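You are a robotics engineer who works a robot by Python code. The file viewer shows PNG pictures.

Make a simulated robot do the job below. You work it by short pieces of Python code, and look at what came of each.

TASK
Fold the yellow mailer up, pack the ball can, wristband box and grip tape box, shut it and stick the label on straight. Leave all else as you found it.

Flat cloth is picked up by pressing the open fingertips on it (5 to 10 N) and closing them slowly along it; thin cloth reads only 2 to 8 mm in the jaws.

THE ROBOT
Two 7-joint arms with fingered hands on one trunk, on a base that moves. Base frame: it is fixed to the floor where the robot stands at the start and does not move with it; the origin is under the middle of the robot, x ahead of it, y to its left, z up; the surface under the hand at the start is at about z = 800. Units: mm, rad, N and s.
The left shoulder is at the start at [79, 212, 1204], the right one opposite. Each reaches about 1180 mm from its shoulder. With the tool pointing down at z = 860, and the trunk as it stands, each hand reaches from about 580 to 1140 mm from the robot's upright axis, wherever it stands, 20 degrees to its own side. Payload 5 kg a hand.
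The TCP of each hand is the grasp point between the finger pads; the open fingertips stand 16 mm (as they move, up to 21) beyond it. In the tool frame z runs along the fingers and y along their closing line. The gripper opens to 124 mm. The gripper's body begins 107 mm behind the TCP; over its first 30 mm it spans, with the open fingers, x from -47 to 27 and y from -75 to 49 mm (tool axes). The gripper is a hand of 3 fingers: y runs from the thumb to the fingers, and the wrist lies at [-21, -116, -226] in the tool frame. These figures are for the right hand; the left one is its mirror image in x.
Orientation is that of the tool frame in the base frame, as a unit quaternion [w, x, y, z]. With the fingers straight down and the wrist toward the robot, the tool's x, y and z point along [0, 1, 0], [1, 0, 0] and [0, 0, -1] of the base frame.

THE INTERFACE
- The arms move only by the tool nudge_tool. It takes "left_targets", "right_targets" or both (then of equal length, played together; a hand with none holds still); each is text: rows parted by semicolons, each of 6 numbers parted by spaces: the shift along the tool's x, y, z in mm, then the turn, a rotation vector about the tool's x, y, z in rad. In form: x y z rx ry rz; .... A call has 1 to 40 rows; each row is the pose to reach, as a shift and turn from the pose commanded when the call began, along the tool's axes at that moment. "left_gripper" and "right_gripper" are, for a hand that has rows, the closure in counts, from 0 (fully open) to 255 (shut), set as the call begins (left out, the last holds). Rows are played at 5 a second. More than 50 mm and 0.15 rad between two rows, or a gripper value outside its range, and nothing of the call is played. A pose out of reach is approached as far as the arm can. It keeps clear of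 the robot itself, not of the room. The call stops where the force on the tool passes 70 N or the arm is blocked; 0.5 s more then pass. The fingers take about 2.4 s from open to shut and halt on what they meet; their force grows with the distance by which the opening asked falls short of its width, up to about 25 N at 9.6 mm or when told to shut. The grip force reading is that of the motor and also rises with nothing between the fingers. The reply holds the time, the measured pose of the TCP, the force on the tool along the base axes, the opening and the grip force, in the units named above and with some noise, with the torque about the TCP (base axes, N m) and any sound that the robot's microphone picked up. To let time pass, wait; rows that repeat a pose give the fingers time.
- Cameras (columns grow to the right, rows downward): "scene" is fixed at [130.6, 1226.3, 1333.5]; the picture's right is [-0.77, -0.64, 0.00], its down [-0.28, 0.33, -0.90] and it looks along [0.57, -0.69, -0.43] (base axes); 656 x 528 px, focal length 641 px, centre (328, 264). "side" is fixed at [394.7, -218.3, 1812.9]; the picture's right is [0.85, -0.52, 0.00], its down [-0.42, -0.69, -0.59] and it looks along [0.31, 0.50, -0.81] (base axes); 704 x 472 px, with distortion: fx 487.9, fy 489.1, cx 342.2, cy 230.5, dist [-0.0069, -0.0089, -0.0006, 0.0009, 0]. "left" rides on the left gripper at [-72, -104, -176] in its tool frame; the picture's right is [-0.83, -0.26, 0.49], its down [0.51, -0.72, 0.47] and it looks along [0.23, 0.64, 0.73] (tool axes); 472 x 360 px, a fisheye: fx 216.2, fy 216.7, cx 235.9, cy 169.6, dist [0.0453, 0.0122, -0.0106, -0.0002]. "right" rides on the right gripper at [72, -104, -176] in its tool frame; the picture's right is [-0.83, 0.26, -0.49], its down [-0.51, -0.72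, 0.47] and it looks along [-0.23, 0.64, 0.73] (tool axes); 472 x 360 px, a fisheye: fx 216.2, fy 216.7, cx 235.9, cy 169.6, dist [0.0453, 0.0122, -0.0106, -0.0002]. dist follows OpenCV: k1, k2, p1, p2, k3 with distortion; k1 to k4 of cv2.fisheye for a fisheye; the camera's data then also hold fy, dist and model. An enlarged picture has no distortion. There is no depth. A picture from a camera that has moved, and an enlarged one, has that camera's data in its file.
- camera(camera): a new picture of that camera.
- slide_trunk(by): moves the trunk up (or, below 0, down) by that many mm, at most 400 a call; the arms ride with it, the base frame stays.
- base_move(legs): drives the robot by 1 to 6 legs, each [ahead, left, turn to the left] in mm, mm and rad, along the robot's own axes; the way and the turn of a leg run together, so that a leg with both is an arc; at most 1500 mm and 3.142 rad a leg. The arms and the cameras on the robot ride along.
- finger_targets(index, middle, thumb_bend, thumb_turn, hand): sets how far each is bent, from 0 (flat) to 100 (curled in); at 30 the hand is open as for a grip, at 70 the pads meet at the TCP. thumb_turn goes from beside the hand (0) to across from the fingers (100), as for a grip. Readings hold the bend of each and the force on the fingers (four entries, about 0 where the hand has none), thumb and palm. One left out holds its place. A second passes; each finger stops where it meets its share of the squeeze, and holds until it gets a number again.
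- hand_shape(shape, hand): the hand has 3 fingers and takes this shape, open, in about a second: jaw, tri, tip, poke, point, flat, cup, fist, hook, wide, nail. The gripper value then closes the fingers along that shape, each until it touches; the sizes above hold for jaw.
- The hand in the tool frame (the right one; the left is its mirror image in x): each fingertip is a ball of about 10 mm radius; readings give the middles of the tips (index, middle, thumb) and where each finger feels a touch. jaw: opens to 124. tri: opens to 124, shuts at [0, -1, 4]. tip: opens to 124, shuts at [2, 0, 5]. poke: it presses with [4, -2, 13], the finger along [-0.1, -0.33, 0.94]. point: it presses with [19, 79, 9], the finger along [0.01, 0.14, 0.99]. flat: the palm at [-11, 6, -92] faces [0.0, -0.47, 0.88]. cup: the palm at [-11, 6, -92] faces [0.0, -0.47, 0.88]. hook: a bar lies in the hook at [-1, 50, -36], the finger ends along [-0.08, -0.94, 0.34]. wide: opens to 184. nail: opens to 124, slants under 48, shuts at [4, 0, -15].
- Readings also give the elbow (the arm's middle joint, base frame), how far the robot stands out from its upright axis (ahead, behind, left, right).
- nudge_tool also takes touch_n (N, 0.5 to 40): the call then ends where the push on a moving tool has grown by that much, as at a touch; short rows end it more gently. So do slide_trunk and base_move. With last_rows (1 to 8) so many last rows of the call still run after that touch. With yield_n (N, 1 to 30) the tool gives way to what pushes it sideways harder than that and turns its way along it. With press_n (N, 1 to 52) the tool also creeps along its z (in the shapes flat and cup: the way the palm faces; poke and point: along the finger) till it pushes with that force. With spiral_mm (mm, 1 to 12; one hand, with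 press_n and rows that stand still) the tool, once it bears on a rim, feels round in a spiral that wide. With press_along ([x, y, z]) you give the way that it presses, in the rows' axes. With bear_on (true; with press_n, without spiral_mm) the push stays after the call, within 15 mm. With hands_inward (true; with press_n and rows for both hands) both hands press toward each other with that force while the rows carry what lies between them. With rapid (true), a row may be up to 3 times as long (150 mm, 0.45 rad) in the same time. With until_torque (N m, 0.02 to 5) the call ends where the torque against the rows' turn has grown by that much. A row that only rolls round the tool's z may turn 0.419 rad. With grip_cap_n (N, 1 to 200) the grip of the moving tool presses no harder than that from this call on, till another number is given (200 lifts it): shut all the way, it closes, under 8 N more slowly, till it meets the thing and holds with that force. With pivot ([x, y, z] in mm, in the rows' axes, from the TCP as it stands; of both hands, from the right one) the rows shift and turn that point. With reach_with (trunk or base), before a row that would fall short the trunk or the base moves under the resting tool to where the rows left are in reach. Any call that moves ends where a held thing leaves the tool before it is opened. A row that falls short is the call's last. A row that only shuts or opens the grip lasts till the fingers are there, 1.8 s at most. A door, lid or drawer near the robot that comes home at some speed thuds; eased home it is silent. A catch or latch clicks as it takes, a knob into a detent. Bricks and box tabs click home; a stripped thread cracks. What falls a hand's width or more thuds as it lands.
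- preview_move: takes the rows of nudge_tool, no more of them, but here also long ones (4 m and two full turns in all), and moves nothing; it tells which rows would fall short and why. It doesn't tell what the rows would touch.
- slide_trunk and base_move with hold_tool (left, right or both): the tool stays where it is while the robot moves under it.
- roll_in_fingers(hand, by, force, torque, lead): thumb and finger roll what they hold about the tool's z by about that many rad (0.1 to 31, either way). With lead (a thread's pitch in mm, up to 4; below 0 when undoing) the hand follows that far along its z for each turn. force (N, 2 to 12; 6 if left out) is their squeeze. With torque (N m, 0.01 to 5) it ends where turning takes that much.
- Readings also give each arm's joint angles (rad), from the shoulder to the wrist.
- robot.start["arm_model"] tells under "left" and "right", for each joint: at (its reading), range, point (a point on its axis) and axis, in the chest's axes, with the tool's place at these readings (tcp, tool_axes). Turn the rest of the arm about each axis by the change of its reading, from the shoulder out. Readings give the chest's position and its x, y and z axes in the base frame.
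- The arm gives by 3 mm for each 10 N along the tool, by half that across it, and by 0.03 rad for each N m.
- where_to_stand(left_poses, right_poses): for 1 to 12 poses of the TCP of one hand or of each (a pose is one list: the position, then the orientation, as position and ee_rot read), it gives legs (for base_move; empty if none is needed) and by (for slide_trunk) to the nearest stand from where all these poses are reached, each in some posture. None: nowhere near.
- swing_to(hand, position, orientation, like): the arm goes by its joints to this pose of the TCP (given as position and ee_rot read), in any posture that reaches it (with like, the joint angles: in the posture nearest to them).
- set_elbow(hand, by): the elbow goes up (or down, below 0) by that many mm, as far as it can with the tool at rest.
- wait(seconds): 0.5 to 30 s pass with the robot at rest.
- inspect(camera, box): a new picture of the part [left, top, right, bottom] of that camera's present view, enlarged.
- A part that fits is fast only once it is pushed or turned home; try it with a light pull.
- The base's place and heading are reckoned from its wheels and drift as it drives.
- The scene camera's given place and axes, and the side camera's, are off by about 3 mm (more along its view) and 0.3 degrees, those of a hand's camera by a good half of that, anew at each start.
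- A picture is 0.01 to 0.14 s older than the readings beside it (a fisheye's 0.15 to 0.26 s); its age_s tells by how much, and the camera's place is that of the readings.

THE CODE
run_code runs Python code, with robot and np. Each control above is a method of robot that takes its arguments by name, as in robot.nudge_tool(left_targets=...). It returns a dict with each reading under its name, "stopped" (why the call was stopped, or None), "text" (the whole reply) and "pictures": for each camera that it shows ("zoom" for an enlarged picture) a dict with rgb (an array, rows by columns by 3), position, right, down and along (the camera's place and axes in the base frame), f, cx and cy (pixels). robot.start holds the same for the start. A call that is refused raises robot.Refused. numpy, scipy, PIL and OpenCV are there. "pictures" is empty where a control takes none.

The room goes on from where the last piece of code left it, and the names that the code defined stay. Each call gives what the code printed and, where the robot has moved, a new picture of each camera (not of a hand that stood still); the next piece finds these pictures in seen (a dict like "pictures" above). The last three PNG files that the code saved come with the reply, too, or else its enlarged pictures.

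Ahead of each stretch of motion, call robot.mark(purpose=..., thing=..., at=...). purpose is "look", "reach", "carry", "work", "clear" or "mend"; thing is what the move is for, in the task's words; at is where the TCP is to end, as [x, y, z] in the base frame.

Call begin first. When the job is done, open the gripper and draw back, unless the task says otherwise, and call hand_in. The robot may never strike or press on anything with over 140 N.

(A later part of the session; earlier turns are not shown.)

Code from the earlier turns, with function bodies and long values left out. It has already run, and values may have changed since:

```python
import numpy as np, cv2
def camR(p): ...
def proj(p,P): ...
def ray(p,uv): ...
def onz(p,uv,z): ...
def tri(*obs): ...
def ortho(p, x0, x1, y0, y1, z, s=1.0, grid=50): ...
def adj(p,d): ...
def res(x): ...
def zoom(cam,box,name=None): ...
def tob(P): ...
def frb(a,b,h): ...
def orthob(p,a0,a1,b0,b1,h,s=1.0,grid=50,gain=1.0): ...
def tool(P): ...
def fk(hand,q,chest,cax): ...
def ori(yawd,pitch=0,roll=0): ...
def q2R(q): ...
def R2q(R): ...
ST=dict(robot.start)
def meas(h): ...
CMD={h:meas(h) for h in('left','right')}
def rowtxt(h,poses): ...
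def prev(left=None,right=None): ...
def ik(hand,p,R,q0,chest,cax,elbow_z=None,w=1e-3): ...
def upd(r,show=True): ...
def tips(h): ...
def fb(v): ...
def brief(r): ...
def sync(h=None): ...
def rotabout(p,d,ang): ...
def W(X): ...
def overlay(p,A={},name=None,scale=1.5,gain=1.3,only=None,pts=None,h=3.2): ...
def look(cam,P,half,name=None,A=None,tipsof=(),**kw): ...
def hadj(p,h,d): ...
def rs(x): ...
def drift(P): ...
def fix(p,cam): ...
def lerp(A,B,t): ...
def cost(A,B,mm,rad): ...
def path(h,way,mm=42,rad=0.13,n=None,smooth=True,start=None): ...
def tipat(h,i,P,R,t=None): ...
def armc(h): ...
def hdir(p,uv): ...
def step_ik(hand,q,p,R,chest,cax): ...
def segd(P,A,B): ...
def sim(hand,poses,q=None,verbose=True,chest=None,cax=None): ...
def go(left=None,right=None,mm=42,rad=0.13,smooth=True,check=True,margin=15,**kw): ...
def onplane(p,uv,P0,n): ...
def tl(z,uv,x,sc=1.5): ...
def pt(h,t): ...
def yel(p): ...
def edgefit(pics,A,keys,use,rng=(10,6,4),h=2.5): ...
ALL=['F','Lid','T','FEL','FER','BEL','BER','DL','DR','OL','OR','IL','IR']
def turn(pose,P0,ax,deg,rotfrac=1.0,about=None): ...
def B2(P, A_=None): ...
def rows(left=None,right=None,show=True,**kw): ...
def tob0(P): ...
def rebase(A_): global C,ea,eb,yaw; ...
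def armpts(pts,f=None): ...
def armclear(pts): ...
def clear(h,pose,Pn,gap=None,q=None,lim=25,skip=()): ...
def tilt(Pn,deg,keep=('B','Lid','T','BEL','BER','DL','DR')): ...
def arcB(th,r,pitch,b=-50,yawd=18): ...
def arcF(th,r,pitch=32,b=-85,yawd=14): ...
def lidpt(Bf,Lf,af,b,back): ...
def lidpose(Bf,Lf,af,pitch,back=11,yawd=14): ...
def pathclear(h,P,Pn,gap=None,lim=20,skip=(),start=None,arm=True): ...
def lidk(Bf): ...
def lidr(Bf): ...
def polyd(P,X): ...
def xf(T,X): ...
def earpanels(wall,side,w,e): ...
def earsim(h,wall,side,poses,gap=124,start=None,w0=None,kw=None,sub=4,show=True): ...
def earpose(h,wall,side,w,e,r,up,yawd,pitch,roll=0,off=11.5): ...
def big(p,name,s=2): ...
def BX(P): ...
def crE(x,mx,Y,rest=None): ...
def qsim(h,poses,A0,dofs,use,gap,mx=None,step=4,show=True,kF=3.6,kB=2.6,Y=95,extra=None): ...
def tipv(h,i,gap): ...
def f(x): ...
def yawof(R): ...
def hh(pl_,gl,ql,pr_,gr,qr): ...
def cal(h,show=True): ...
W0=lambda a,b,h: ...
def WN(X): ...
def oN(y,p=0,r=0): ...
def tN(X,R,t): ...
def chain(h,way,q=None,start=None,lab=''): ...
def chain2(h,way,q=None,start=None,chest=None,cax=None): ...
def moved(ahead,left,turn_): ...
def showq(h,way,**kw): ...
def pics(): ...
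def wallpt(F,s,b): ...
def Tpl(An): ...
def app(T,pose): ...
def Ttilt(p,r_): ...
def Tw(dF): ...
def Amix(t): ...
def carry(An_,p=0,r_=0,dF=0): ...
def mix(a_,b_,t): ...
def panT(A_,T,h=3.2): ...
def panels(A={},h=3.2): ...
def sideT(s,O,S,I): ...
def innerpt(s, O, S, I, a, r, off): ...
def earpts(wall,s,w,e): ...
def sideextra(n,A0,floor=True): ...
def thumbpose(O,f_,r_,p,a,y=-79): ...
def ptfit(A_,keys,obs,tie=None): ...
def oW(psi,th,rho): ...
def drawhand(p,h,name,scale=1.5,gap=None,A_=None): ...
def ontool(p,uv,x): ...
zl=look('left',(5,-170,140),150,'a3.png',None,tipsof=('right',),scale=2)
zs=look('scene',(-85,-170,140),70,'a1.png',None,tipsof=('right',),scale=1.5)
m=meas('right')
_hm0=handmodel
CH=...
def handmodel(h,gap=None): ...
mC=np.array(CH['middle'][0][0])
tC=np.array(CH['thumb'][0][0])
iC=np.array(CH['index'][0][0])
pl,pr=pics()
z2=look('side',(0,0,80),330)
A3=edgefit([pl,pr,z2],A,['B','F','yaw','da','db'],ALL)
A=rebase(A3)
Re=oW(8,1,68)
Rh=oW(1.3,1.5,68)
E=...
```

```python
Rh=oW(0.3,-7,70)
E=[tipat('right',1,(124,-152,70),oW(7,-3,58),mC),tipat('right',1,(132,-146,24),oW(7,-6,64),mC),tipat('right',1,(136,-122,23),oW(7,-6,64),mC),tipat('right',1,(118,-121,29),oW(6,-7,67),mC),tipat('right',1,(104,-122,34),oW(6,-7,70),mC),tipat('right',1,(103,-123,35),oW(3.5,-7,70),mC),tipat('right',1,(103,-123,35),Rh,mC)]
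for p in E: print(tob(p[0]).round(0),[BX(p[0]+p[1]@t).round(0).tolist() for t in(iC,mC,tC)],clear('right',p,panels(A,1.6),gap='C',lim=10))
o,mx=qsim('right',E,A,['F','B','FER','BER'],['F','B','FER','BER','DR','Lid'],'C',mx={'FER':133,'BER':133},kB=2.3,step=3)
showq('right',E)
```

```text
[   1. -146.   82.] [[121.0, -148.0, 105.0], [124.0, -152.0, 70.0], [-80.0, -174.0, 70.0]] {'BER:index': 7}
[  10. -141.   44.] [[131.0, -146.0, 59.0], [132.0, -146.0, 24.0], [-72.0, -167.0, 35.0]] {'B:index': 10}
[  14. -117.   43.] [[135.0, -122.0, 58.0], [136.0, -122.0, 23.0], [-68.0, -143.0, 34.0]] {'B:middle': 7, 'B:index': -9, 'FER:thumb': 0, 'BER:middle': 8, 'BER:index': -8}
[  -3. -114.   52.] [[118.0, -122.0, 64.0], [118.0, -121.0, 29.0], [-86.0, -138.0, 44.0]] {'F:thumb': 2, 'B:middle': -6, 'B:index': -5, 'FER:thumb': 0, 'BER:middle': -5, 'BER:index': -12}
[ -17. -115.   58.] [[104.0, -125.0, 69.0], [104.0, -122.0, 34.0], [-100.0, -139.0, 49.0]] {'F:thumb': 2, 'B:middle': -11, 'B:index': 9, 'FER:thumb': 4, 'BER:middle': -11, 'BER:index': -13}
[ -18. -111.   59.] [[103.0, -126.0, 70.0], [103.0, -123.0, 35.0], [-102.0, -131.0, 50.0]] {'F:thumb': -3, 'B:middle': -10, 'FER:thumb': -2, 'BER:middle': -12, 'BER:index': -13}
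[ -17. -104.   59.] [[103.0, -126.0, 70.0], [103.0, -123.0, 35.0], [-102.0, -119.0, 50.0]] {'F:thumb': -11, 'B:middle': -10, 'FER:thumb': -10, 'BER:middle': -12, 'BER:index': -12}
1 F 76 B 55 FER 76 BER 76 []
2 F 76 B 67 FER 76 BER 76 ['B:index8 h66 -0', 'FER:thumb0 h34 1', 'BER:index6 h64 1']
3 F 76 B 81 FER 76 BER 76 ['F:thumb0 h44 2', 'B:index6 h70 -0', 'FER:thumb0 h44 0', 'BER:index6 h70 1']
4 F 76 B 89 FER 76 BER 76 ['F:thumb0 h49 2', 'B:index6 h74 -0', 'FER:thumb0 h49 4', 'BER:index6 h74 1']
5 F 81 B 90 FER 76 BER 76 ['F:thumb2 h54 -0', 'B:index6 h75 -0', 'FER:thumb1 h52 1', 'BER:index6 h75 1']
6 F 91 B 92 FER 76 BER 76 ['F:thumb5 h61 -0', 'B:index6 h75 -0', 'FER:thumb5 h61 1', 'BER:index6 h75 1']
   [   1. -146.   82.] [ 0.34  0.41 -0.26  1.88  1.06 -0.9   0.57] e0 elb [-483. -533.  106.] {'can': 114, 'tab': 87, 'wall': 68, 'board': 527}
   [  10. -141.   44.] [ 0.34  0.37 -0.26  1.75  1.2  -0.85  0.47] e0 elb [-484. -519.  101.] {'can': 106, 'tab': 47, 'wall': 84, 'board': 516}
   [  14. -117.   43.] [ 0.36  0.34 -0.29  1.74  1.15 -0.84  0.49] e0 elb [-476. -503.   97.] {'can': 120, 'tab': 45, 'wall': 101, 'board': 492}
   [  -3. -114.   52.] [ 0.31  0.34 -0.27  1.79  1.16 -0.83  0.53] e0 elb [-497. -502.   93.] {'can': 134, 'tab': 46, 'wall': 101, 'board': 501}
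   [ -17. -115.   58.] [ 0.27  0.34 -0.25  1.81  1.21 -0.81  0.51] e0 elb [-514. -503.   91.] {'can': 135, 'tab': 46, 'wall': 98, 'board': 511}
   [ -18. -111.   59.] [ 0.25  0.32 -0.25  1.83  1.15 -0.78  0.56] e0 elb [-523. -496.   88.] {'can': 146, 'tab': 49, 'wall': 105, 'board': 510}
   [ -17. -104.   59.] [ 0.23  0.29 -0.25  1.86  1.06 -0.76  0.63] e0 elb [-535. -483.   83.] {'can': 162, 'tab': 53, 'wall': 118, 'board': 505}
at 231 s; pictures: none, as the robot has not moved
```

```python
cal('right')
E1=[tipat('right',1,(126,-160,72),oW(6,-3,58),mC),tipat('right',1,(140,-148,25),oW(7,-6,64),mC),tipat('right',1,(146,-124,24),oW(7,-6,64),mC)]
P=path('right',E1,mm=26); print(pathclear('right',P,panels(A,1.6),gap='C',lim=14))
E2=[tipat('right',1,(134,-122,24),oW(7,-6,64),mC),tipat('right',1,(118,-122,29),oW(6.5,-7,67),mC),tipat('right',1,(104,-123,34),oW(6,-7,70),mC)]
robot.mark(purpose='reach',thing='right corner of the back wall',at=[float(v) for v in E1[-1][0]])
r=go(right=E1,mm=26)
robot.mark(purpose='work',thing='draw the back wall upright',at=[float(v) for v in E2[-1][0]])
r=go(right=E2,mm=8)
pl,pr=pics(); z2=look('side',(0,0,80),300)
A3=edgefit([pl,pr,z2],{**A,'B':86},['B','F','yaw','da','db','Lid'],ALL,rng=(14,8,4))
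overlay(pr,A3,'a1.png',scale=2.2,pts=tips('right'));overlay(pl,A3,'a3.png',scale=2.2,pts=tips('right')); overlay(z2,A3,'a2.png',scale=1.5,pts=tips('right')); print(ST['right_touch'])
```

```text
cmd-meas right [-0.7  0.3  1.3]
{'BER:index': (-2, 5), 'B:index': (-4, 5), 'DR:index': (8, 5), 'FER:thumb': (-1, 5), 'Lid:index': (11, 5)}
t 232.2 stopped: None ["right joints allow a turn about the tool's z of: [2.618, -3.142]", 'stops so far: 1']
  l tcp [10.4 32.2 18.2] F [-0.2 -0.7 25.7] gap 68.3 ff [9.0, 3.7, 0.0, 0.0, 11.4, 0.0] elb [-242.  387.  518.] 
     tips [[11.2, -13.5, 13.8], [34.0, -7.6, 13.8], [2.2, 77.3, 15.4]]
  r tcp [  23.1 -119.6   42.5] F [-0.3  0.2  0.2] gap 192.4 ff [0.0, 0.0, 0.0, 0.0, 0.1, 0.0] elb [-465. -503.   98.] 
     tips [[144.5, -123.8, 56.9], [145.2, -125.2, 23.0], [-59.1, -146.4, 34.1]]
t 234.3 stopped: None ["right joints allow a turn about the tool's z of: [2.618, -3.142]", 'stops so far: 1']
  l tcp [10.4 32.2 18.2] F [ 0.1 -0.4 24.7] gap 68.3 ff [8.8, 3.8, 0.0, 0.0, 11.9, 0.1] elb [-242.  387.  518.] 
     tips [[11.1, -13.6, 13.8], [33.9, -7.7, 13.8], [2.2, 77.2, 15.4]]
  r tcp [ -16.4 -118.4   57.2] F [ 1.7 -1.2  0.2] gap 195.6 ff [1.7, 0.0, 0.0, 0.0, 0.0, 0.0] elb [-511. -504.   92.] 
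     tips [[108.4, -131.9, 69.6], [104.8, -127.3, 34.0], [-99.9, -140.8, 48.6]]
fit {'B': 81.73, 'F': 76.26, 'yaw': 0.27, 'da': -0.38, 'db': 1.09, 'Lid': 0.18} 371 med 0.9
[[18.6, 115.2, -29.1], None, None]
at 235 s; pictures: scene, right, side, a1.png, a3.png, a2.png
```

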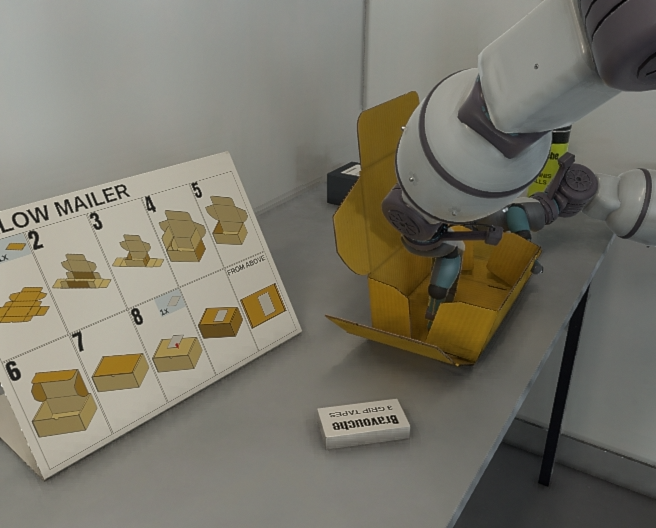

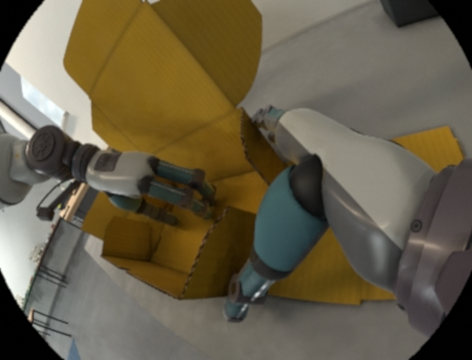

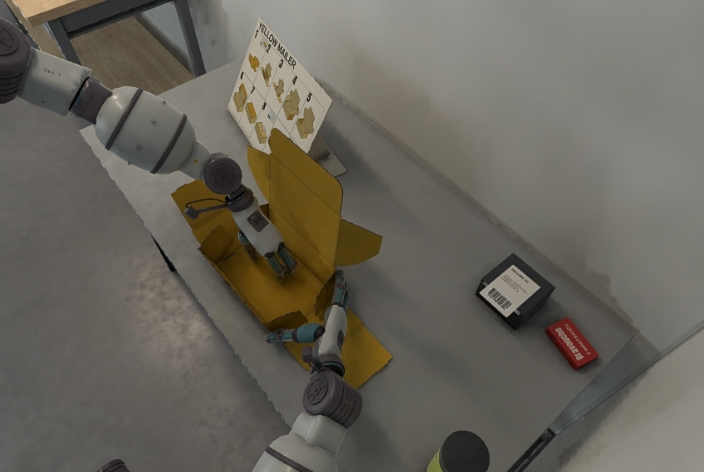

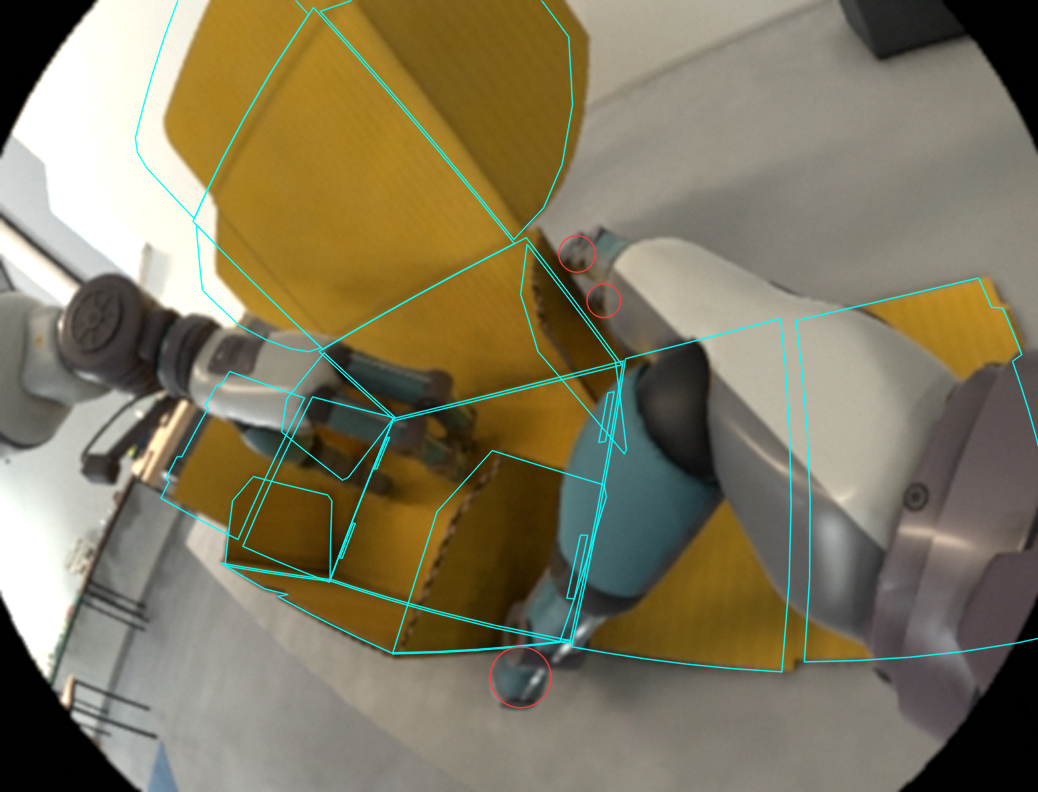

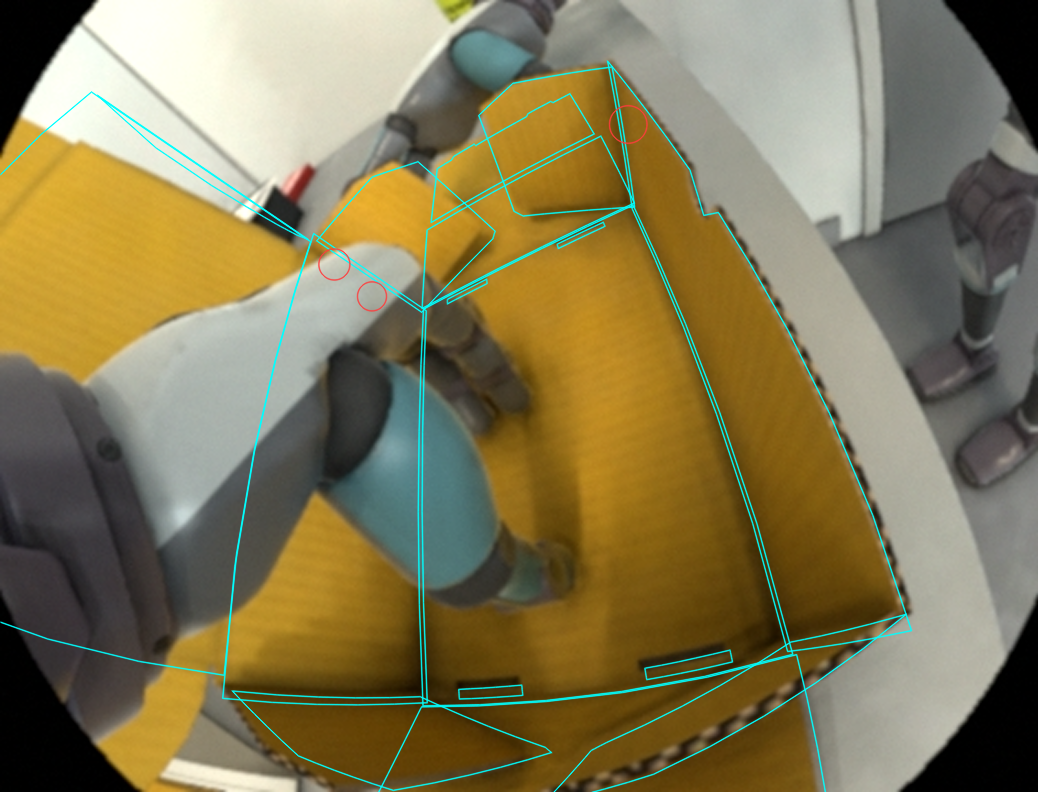

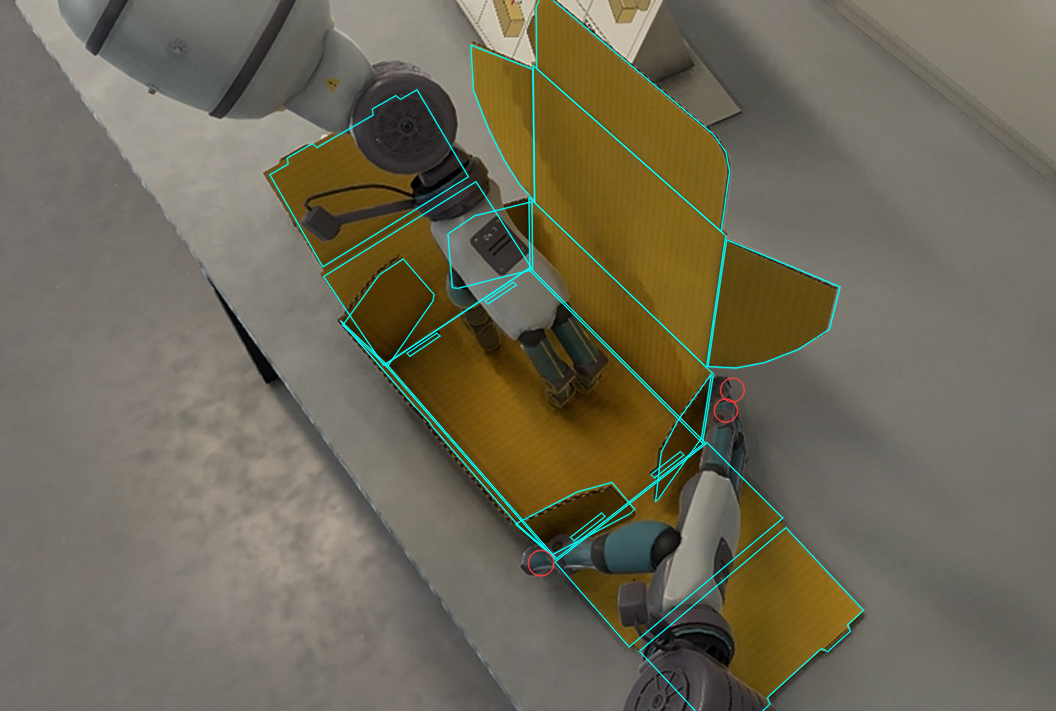

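```python
def state(keys=('B','F','yaw','da','db'),A0=None,show=True,half=300,cen=(0,0,80),rng=(10,6,4),cams='lrs'):
    global pl,pr,z2
    pl,pr=pics(); z2=look('side',cen,half); ps={'l':pl,'r':pr,'s':z2}
    A3=edgefit([ps[c] for c in cams],A0 or A,list(keys),ALL,rng=rng)
    if show:
        t=tips('left')+tips('right'); overlay(pr,A3,'a1.png',scale=2.2,pts=t);overlay(pl,A3,'a3.png',scale=2.2,pts=t); overlay(z2,A3,'a2.png',scale=1.5,pts=t)
    return A3
A3=state(A0={**A,'B':81})
for c in(pl,pr,z2): edgefit([c],A3,['B'],ALL)
print(ST['right_fingertips']); cal('right')
```

```text
fit {'B': 82.48, 'F': 74.99, 'yaw': -0.24, 'da': 1.59, 'db': 0.25} 462 med 0.77
fit {'B': 82.36} 123 med 0.7
fit {'B': 81.86} 137 med 0.41
fit {'B': 82.62} 201 med 0.72
[[16.7, 120.5, -33.3], [-15.0, 121.7, -16.3], [-22.8, -83.6, -6.8]]
cmd-meas right [-2.6  4.   0.3]
at 235 s; pictures: scene, side, a1.png, a3.png, a2.png
```

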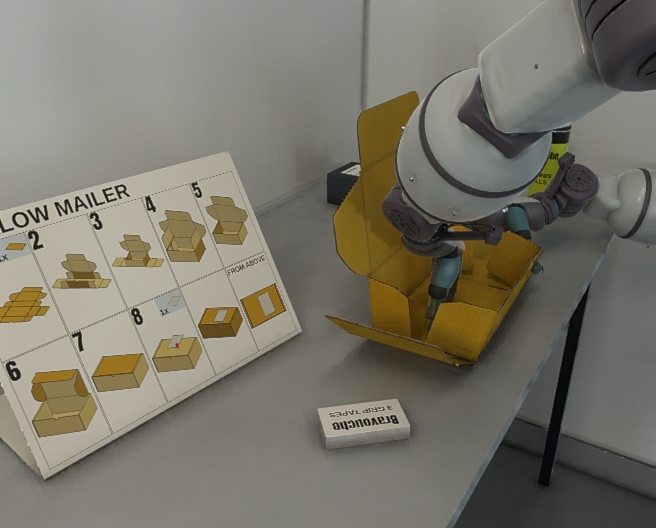

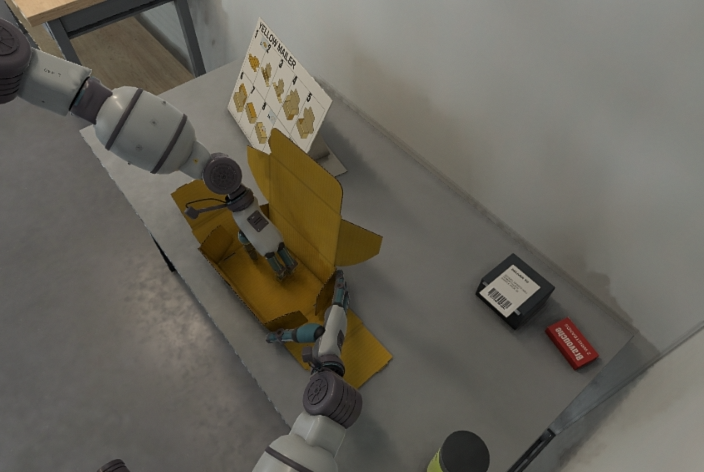

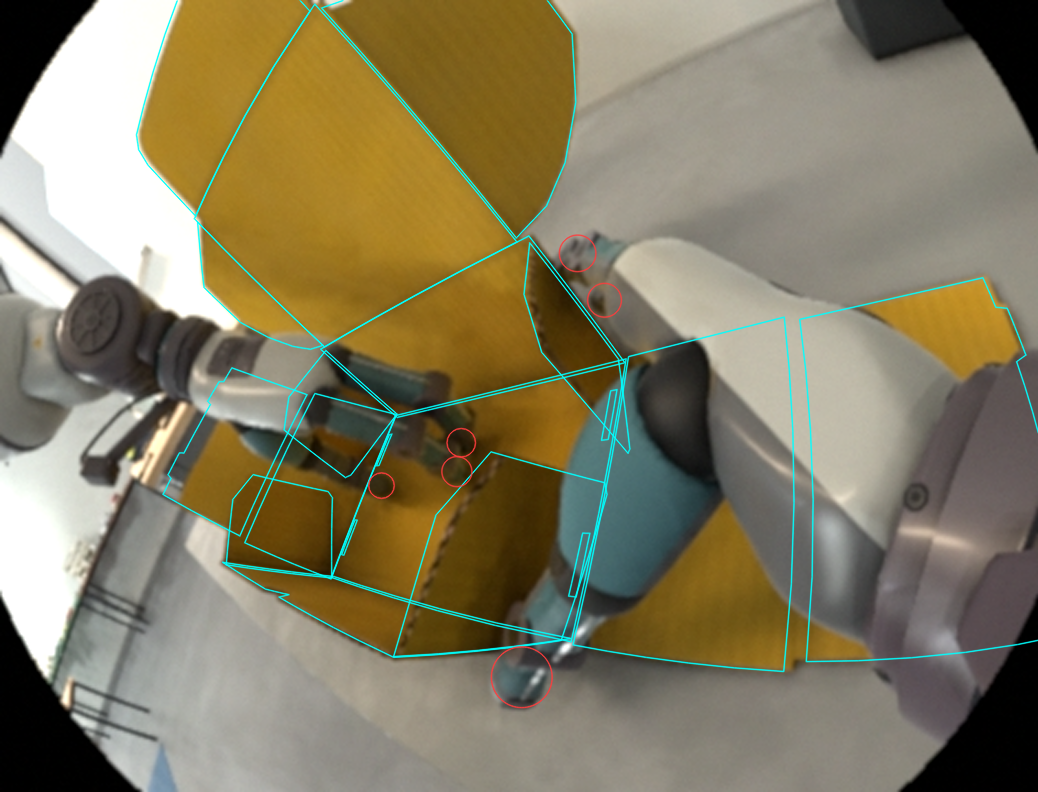

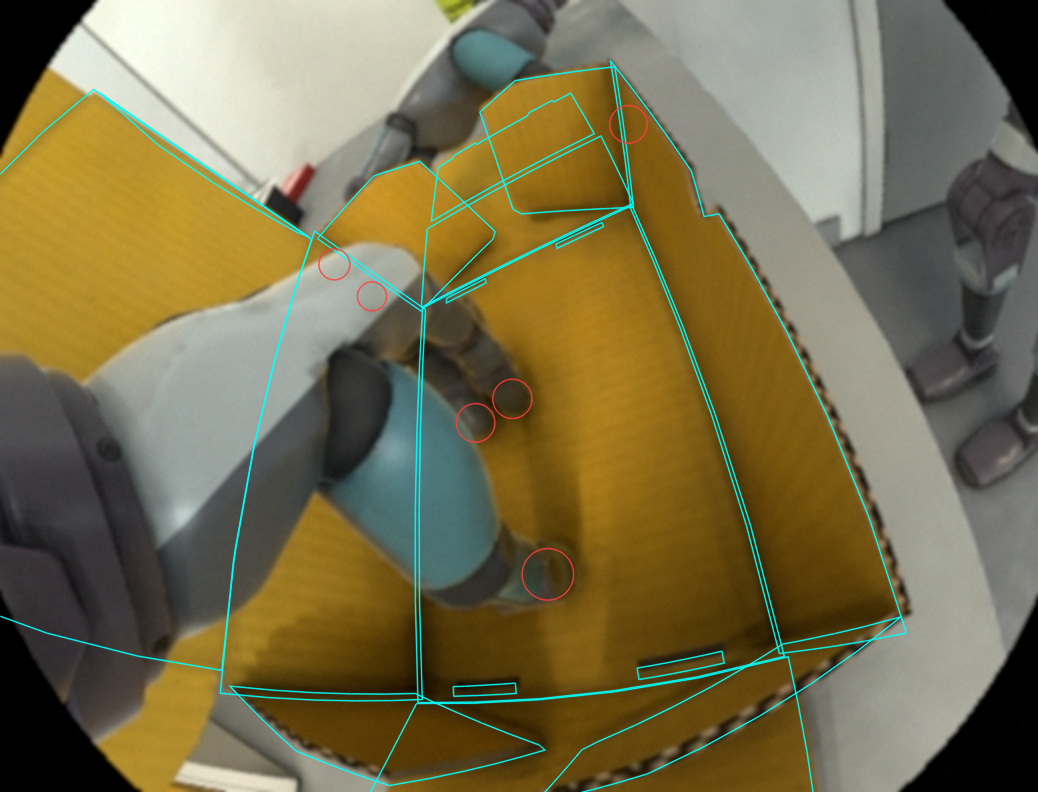

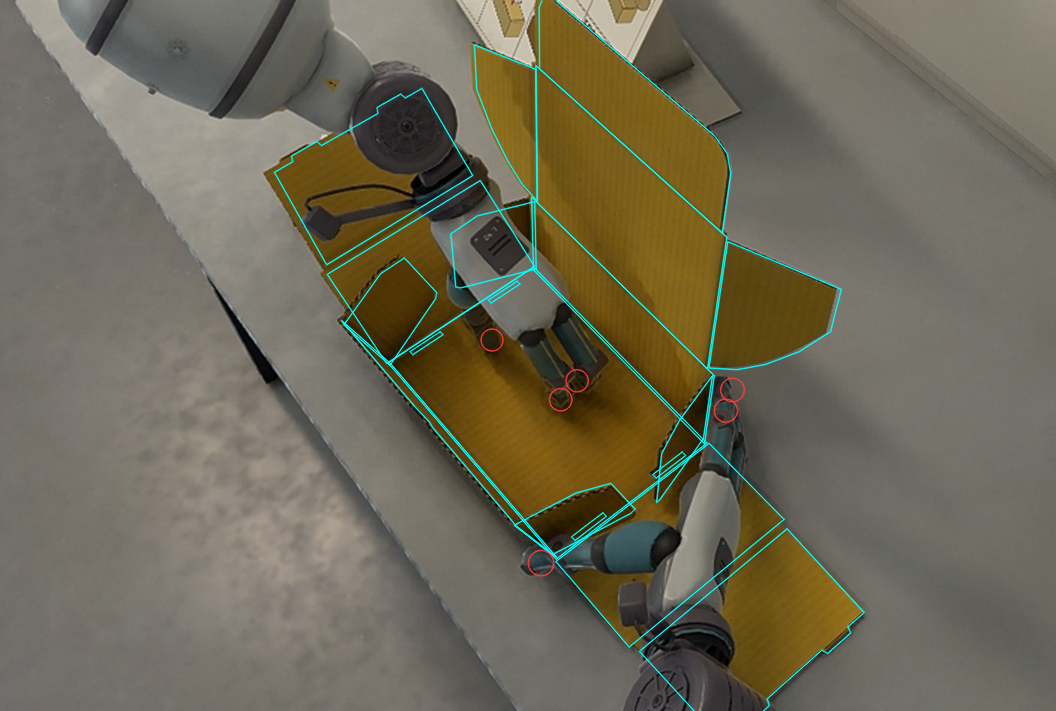

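```python
import inspect as _i, time
names=[k for k,v in globals().items() if callable(v) and getattr(v,'__module__',None) in (None,'__main__',globals().get('__name__')) and not k.startswith('_')]
A['B']=82.4;A['F']=75
r=state()
print(r)
for h in ('left','right'):
    print(h, tob(meas(h)[0]).round(1), ST[h+'_force'], ST[h+'_bend'], ST[h+'_finger forces'], [tob(t).round(1) for t in tips(h)] if tips(h) is not None else None)
print(tob(CMD['right'][0]), tob(CMD['left'][0]))
```

```text
fit {'B': 82.48, 'F': 75.04, 'yaw': -0.22, 'da': 1.51, 'db': 0.26} 462 med 0.79
{'yaw': -0.22, 'da': 1.51, 'db': 0.26, 'B': 82.48, 'Lid': -0.5, 'F': 75.04, 'DR': -43, 'BER': 71, 'T': 0, 'DL': 0, 'FER': 73, 'BEL': 72, 'FEL': 73, 'OL': 40, 'SL': 7, 'IL': 7, 'tilt': 0}
left [10.4 32.2 18.2] [0.2, -0.4, 24.7] [48.0, 48.0, 48.0, 100.0] [8.8, 3.8, 0.0, 0.0, 11.9, 0.1] [array([ 11.1, -13.6,  13.8]), array([33.9, -7.7, 13.8]), array([ 2.2, 77.2, 15.4])]
right [ -16.4 -118.4   57.2] [1.9, -0.9, 0.2] [0.0, 5.0, 22.0, 100.0] [1.7, 0.0, 0.0, 0.0, 0.0, 0.0] [array([ 108.4, -131.9,   69.6]), array([ 104.8, -127.3,   34. ]), array([ -99.9, -140.8,   48.6])]
[ -19.0075873  -114.39536122   57.48181615] [10.0286995  31.90819466 18.4       ]
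at 235 s; pictures: a1.png, a3.png, a2.png
```

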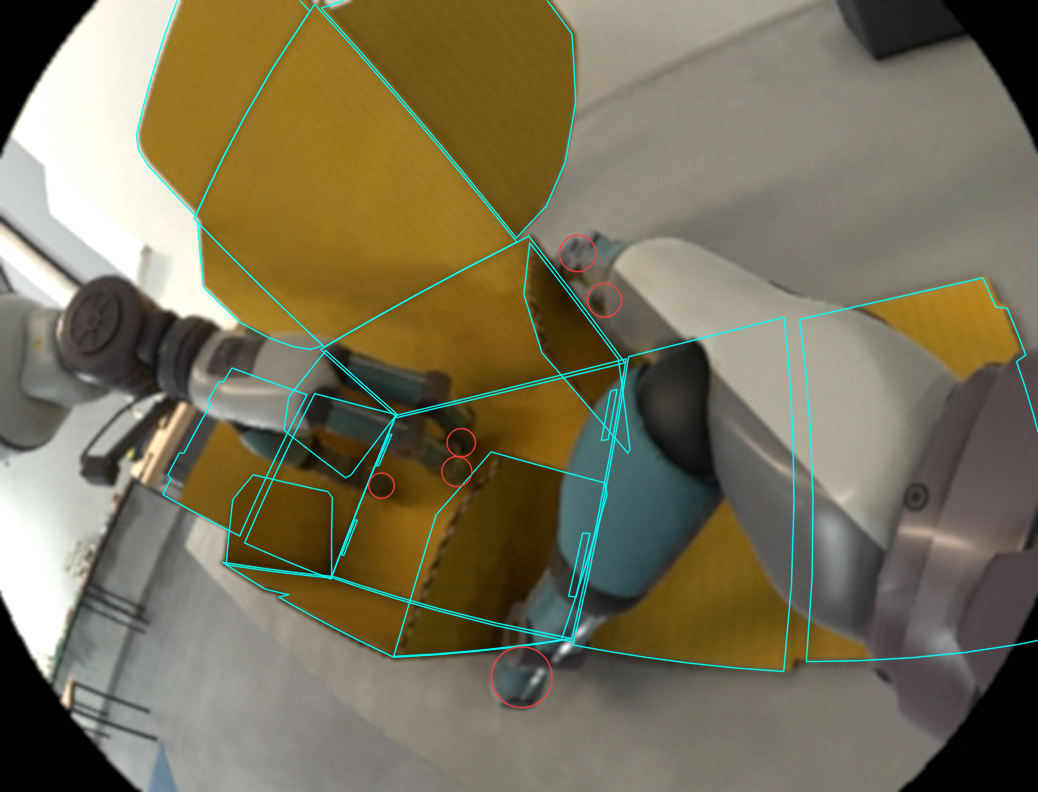

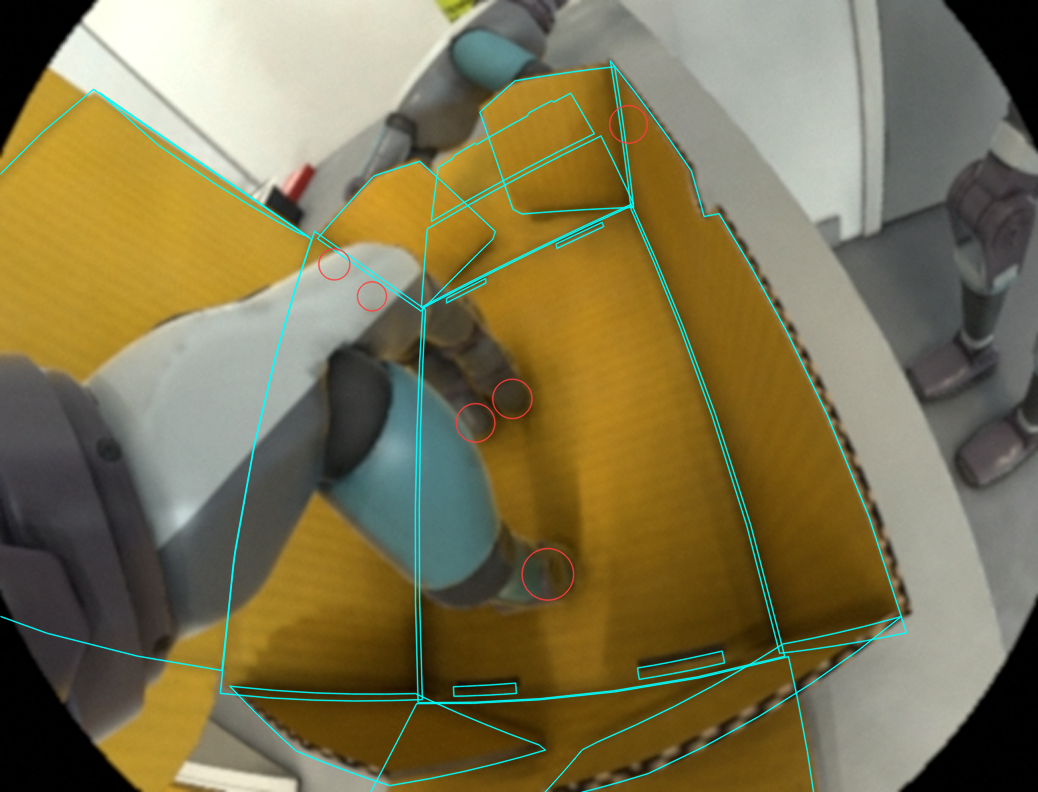

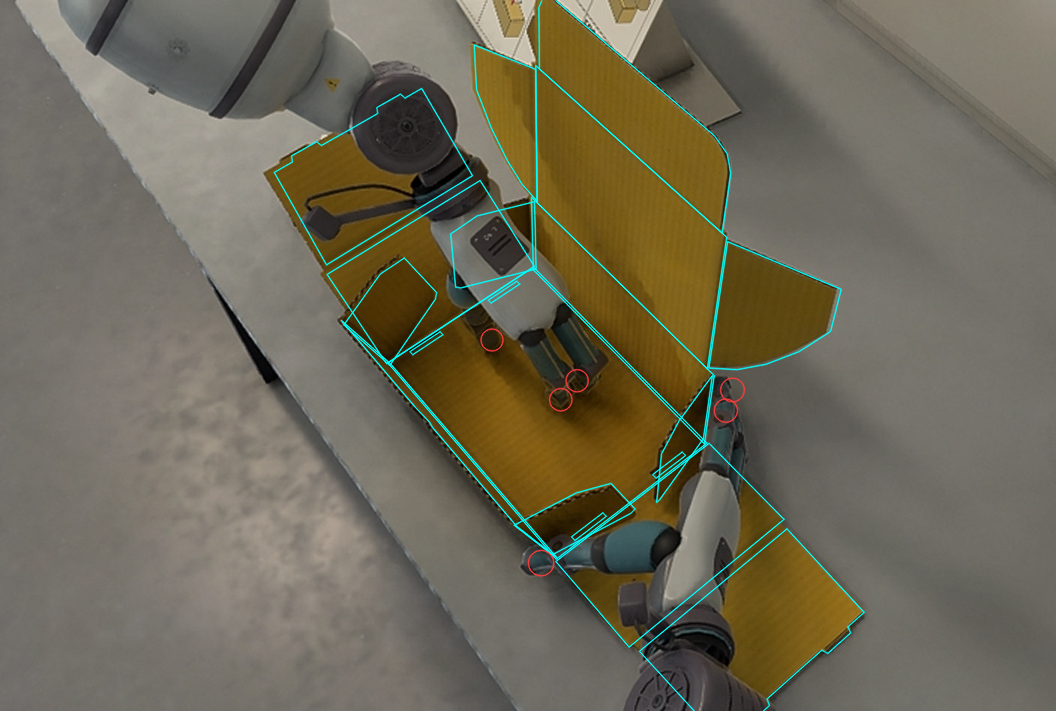

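```python
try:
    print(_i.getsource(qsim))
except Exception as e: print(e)
print(iC,mC,tC)
hm=handmodel('right','C')
print(type(hm), len(hm))
for x in hm: print(x)
```

```text
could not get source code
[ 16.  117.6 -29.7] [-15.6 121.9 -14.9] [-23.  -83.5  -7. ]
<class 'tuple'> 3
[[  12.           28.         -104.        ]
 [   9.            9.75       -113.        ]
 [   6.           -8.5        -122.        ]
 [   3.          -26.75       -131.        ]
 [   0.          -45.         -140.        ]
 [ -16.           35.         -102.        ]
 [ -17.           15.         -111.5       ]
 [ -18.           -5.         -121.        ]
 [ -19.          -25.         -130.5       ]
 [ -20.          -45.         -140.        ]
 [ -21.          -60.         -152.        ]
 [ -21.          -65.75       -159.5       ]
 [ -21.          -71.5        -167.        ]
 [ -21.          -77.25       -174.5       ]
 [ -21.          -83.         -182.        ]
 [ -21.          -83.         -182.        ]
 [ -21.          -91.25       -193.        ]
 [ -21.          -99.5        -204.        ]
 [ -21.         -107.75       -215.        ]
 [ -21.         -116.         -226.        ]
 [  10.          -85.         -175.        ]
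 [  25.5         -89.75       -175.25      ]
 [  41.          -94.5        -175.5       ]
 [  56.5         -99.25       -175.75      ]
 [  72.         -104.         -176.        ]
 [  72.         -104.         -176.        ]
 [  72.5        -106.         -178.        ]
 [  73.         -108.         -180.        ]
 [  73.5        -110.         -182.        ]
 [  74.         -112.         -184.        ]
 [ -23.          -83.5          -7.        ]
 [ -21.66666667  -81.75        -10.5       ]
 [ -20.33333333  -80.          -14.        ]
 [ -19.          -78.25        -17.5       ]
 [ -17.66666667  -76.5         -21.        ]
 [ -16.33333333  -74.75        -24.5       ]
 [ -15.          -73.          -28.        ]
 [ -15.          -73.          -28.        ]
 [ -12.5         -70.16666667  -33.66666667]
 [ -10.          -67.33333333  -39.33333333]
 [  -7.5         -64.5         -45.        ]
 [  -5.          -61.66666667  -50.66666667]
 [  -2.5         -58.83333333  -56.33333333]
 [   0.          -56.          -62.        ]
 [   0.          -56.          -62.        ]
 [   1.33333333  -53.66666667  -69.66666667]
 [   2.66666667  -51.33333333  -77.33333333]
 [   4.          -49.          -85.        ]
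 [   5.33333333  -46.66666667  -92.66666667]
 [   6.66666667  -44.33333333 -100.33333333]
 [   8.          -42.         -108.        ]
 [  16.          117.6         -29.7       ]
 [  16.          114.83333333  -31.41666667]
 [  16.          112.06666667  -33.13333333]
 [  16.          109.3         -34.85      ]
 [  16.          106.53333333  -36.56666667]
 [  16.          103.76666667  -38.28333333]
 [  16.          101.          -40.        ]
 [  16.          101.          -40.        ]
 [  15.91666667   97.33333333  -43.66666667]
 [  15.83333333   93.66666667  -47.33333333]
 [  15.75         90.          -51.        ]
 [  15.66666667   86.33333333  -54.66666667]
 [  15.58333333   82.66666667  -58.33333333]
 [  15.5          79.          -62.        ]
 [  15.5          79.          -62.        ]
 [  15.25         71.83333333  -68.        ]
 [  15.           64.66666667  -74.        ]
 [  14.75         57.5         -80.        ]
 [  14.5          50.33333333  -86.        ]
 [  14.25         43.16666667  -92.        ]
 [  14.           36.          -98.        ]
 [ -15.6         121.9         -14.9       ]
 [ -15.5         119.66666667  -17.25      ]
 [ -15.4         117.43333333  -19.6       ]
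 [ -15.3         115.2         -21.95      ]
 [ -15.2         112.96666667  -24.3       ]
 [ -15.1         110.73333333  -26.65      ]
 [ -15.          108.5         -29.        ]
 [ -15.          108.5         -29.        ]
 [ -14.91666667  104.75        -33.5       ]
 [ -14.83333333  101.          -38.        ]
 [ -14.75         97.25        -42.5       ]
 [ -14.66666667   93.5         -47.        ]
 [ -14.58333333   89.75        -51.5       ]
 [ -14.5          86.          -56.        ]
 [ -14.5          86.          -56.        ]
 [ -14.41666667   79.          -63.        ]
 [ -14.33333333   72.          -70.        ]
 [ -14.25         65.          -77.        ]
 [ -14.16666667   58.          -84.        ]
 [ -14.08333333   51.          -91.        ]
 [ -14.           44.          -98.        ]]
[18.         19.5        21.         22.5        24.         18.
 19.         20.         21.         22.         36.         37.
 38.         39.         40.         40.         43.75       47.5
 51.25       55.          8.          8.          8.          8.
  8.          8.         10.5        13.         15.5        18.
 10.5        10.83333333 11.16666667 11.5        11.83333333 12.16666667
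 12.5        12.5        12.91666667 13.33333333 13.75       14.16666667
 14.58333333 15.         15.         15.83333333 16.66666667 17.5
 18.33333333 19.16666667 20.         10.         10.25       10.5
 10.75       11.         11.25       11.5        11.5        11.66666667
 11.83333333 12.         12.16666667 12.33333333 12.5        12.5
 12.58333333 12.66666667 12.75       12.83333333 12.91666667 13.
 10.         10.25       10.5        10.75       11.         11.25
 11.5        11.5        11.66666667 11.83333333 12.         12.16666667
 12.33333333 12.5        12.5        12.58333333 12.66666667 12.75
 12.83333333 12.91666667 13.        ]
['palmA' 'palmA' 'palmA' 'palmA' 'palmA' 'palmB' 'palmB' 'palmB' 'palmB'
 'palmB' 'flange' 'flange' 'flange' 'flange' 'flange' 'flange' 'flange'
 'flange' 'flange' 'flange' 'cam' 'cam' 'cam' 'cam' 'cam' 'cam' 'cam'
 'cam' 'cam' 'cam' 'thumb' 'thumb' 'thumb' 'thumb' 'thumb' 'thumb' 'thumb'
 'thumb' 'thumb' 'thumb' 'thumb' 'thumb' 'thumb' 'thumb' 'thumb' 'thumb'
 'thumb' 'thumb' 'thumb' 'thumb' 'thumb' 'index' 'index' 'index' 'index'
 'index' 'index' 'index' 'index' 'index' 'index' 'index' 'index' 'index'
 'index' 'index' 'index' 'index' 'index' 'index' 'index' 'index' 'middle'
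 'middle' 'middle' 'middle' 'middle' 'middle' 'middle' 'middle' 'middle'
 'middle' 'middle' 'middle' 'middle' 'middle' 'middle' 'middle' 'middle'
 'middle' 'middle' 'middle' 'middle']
at 235 s; pictures: none, as the robot has not moved
```

```python
Pn=panels(A,1.6)
print(Pn.keys())
for k in ('B','BER','F','FER'):
    print(k, np.round(Pn[k],1).tolist())
m=meas('right')
print(clear('right',m,panels(A,1.6),'C'))
hm=handmodel('right','C')
def hpts(h,pose,gap):
    X,r,l=handmodel(h,gap)
    Pw=pose[0]+X@pose[1].T
    return np.array([tob(p) for p in Pw]),r,l
X,r,l=hpts('right',m,'C')
print(polyd(np.array(Pn['B']),X[:3]))
```

```text
dict_keys(['base', 'F', 'B', 'Lid', 'T', 'FEL', 'BEL', 'DL', 'OL', 'IL', 'slotL1', 'slotL-1', 'FER', 'BER', 'DR', 'OR', 'IR', 'slotR1', 'slotR-1'])
B [[81.7, -125.5, 1.6], [94.8, -125.5, 100.0], [94.8, 125.5, 100.0], [81.7, 125.5, 1.6]]
BER [[82.1, -124.0, 4.9], [13.7, -147.8, 14.0], [9.4, -149.4, 17.6], [19.1, -149.4, 90.0], [44.5, -141.3, 101.7], [94.3, -124.0, 96.1]]
F [[-81.7, -125.5, 1.6], [-106.9, -125.5, 95.6], [-106.9, -12.0, 95.6], [-104.3, 0.0, 85.9], [-106.9, 12.0, 95.6], [-106.9, 125.5, 95.6], [-81.7, 125.5, 1.6]]
FER [[-82.6, -124.0, 4.8], [-15.1, -145.3, 22.9], [-11.7, -146.8, 28.4], [-30.2, -146.8, 97.5], [-57.1, -139.5, 105.8], [-106.2, -124.0, 93.2]]
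{'F:thumb': 4, 'B:middle': 2, 'B:index': -1, 'Lid:index': 22, 'FER:thumb': 6, 'BER:middle': 3, 'BER:index': 0, 'DR:index': 21}
code69:7: RuntimeWarning: invalid value encountered in divide
  n/=np.linalg.norm(n); Q=P-o; dn=Q@n; Pp=P-dn[:,None]*n
[nan nan nan nan]
at 235 s; pictures: none, as the robot has not moved
```

```python
def wallangles(pose,A_,gap='C',h='right',rng=np.arange(60,104,0.5)):
    X,r,l=hpts(h,pose,gap)
    out={}
    for key,pk,labs in (('B',('B','BER'),('index','middle')),('F',('F','FER'),('thumb',))):
        res={}
        for lab in labs:
            s=(l==lab)
            best=None
            # smallest angle above which wall is free (scan from upright side)
            for ang in rng[::-1]:
                A2=dict(A_);A2[key]=ang
                Pn=panels(A2,1.6)
                d=min((polyd(X[s],np.array(Pn[k]))-r[s]-1.6).min() for k in pk)
                if d<0: best=ang;break
            res[lab]=best
        out[key]=res
    return out
A.update({'B':82.5,'F':75,'yaw':-0.22,'da':1.5,'db':0.26})
print(wallangles(meas('right'),A))
for psi,P in ((6,(104.8,-127.3,34)),(3,(104,-124,34)),(1,(103,-124,35)),(1,(103,-122,35)),(0,(103,-120,35)),(0,(102,-120,35)),(0,(102,-116,35))):
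    R=oW(psi,-7,70); pose=tipat('right',1,P,R,mC)
    print(psi,P,tob(pose[0]).round(0),[tob(pose[0]+R@t).round(0) for t in (iC,mC,tC)],wallangles(pose,A))
```

```text
{'B': {'index': np.float64(85.0), 'middle': np.float64(79.0)}, 'F': {'thumb': None}}
6 (104.8, -127.3, 34) [ -16. -121.   58.] [array([ 105., -130.,   69.]), array([ 105., -127.,   34.]), array([-100., -144.,   49.])] {'B': {'index': np.float64(83.0), 'middle': np.float64(77.5)}, 'F': {'thumb': None}}
3 (104, -124, 34) [ -17. -111.   58.] [array([ 104., -127.,   69.]), array([ 104., -124.,   34.]), array([-101., -130.,   49.])] {'B': {'index': np.float64(89.0), 'middle': np.float64(85.0)}, 'F': {'thumb': np.float64(80.5)}}
1 (103, -124, 35) [ -17. -107.   59.] [array([ 103., -127.,   70.]), array([ 103., -124.,   35.]), array([-102., -123.,   50.])] {'B': {'index': np.float64(91.0), 'middle': np.float64(88.0)}, 'F': {'thumb': np.float64(86.5)}}
1 (103, -122, 35) [ -17. -105.   59.] [array([ 103., -125.,   70.]), array([ 103., -122.,   35.]), array([-102., -121.,   50.])] {'B': {'index': np.float64(93.5), 'middle': np.float64(91.0)}, 'F': {'thumb': np.float64(88.5)}}
0 (103, -120, 35) [ -17. -101.   59.] [array([ 103., -123.,   70.]), array([ 103., -120.,   35.]), array([-102., -115.,   50.])] {'B': {'index': np.float64(95.0), 'middle': np.float64(94.0)}, 'F': {'thumb': np.float64(92.5)}}
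0 (102, -120, 35) [ -18. -101.   59.] [array([ 102., -123.,   70.]), array([ 102., -120.,   35.]), array([-103., -115.,   50.])] {'B': {'index': np.float64(96.0), 'middle': np.float64(95.5)}, 'F': {'thumb': np.float64(91.5)}}
0 (102, -116, 35) [-18. -97.  59.] [array([ 102., -119.,   70.]), array([ 102., -116.,   35.]), array([-103., -111.,   50.])] {'B': {'index': np.float64(99.0), 'middle': np.float64(100.0)}, 'F': {'thumb': np.float64(94.5)}}
at 235 s; pictures: none, as the robot has not moved
```

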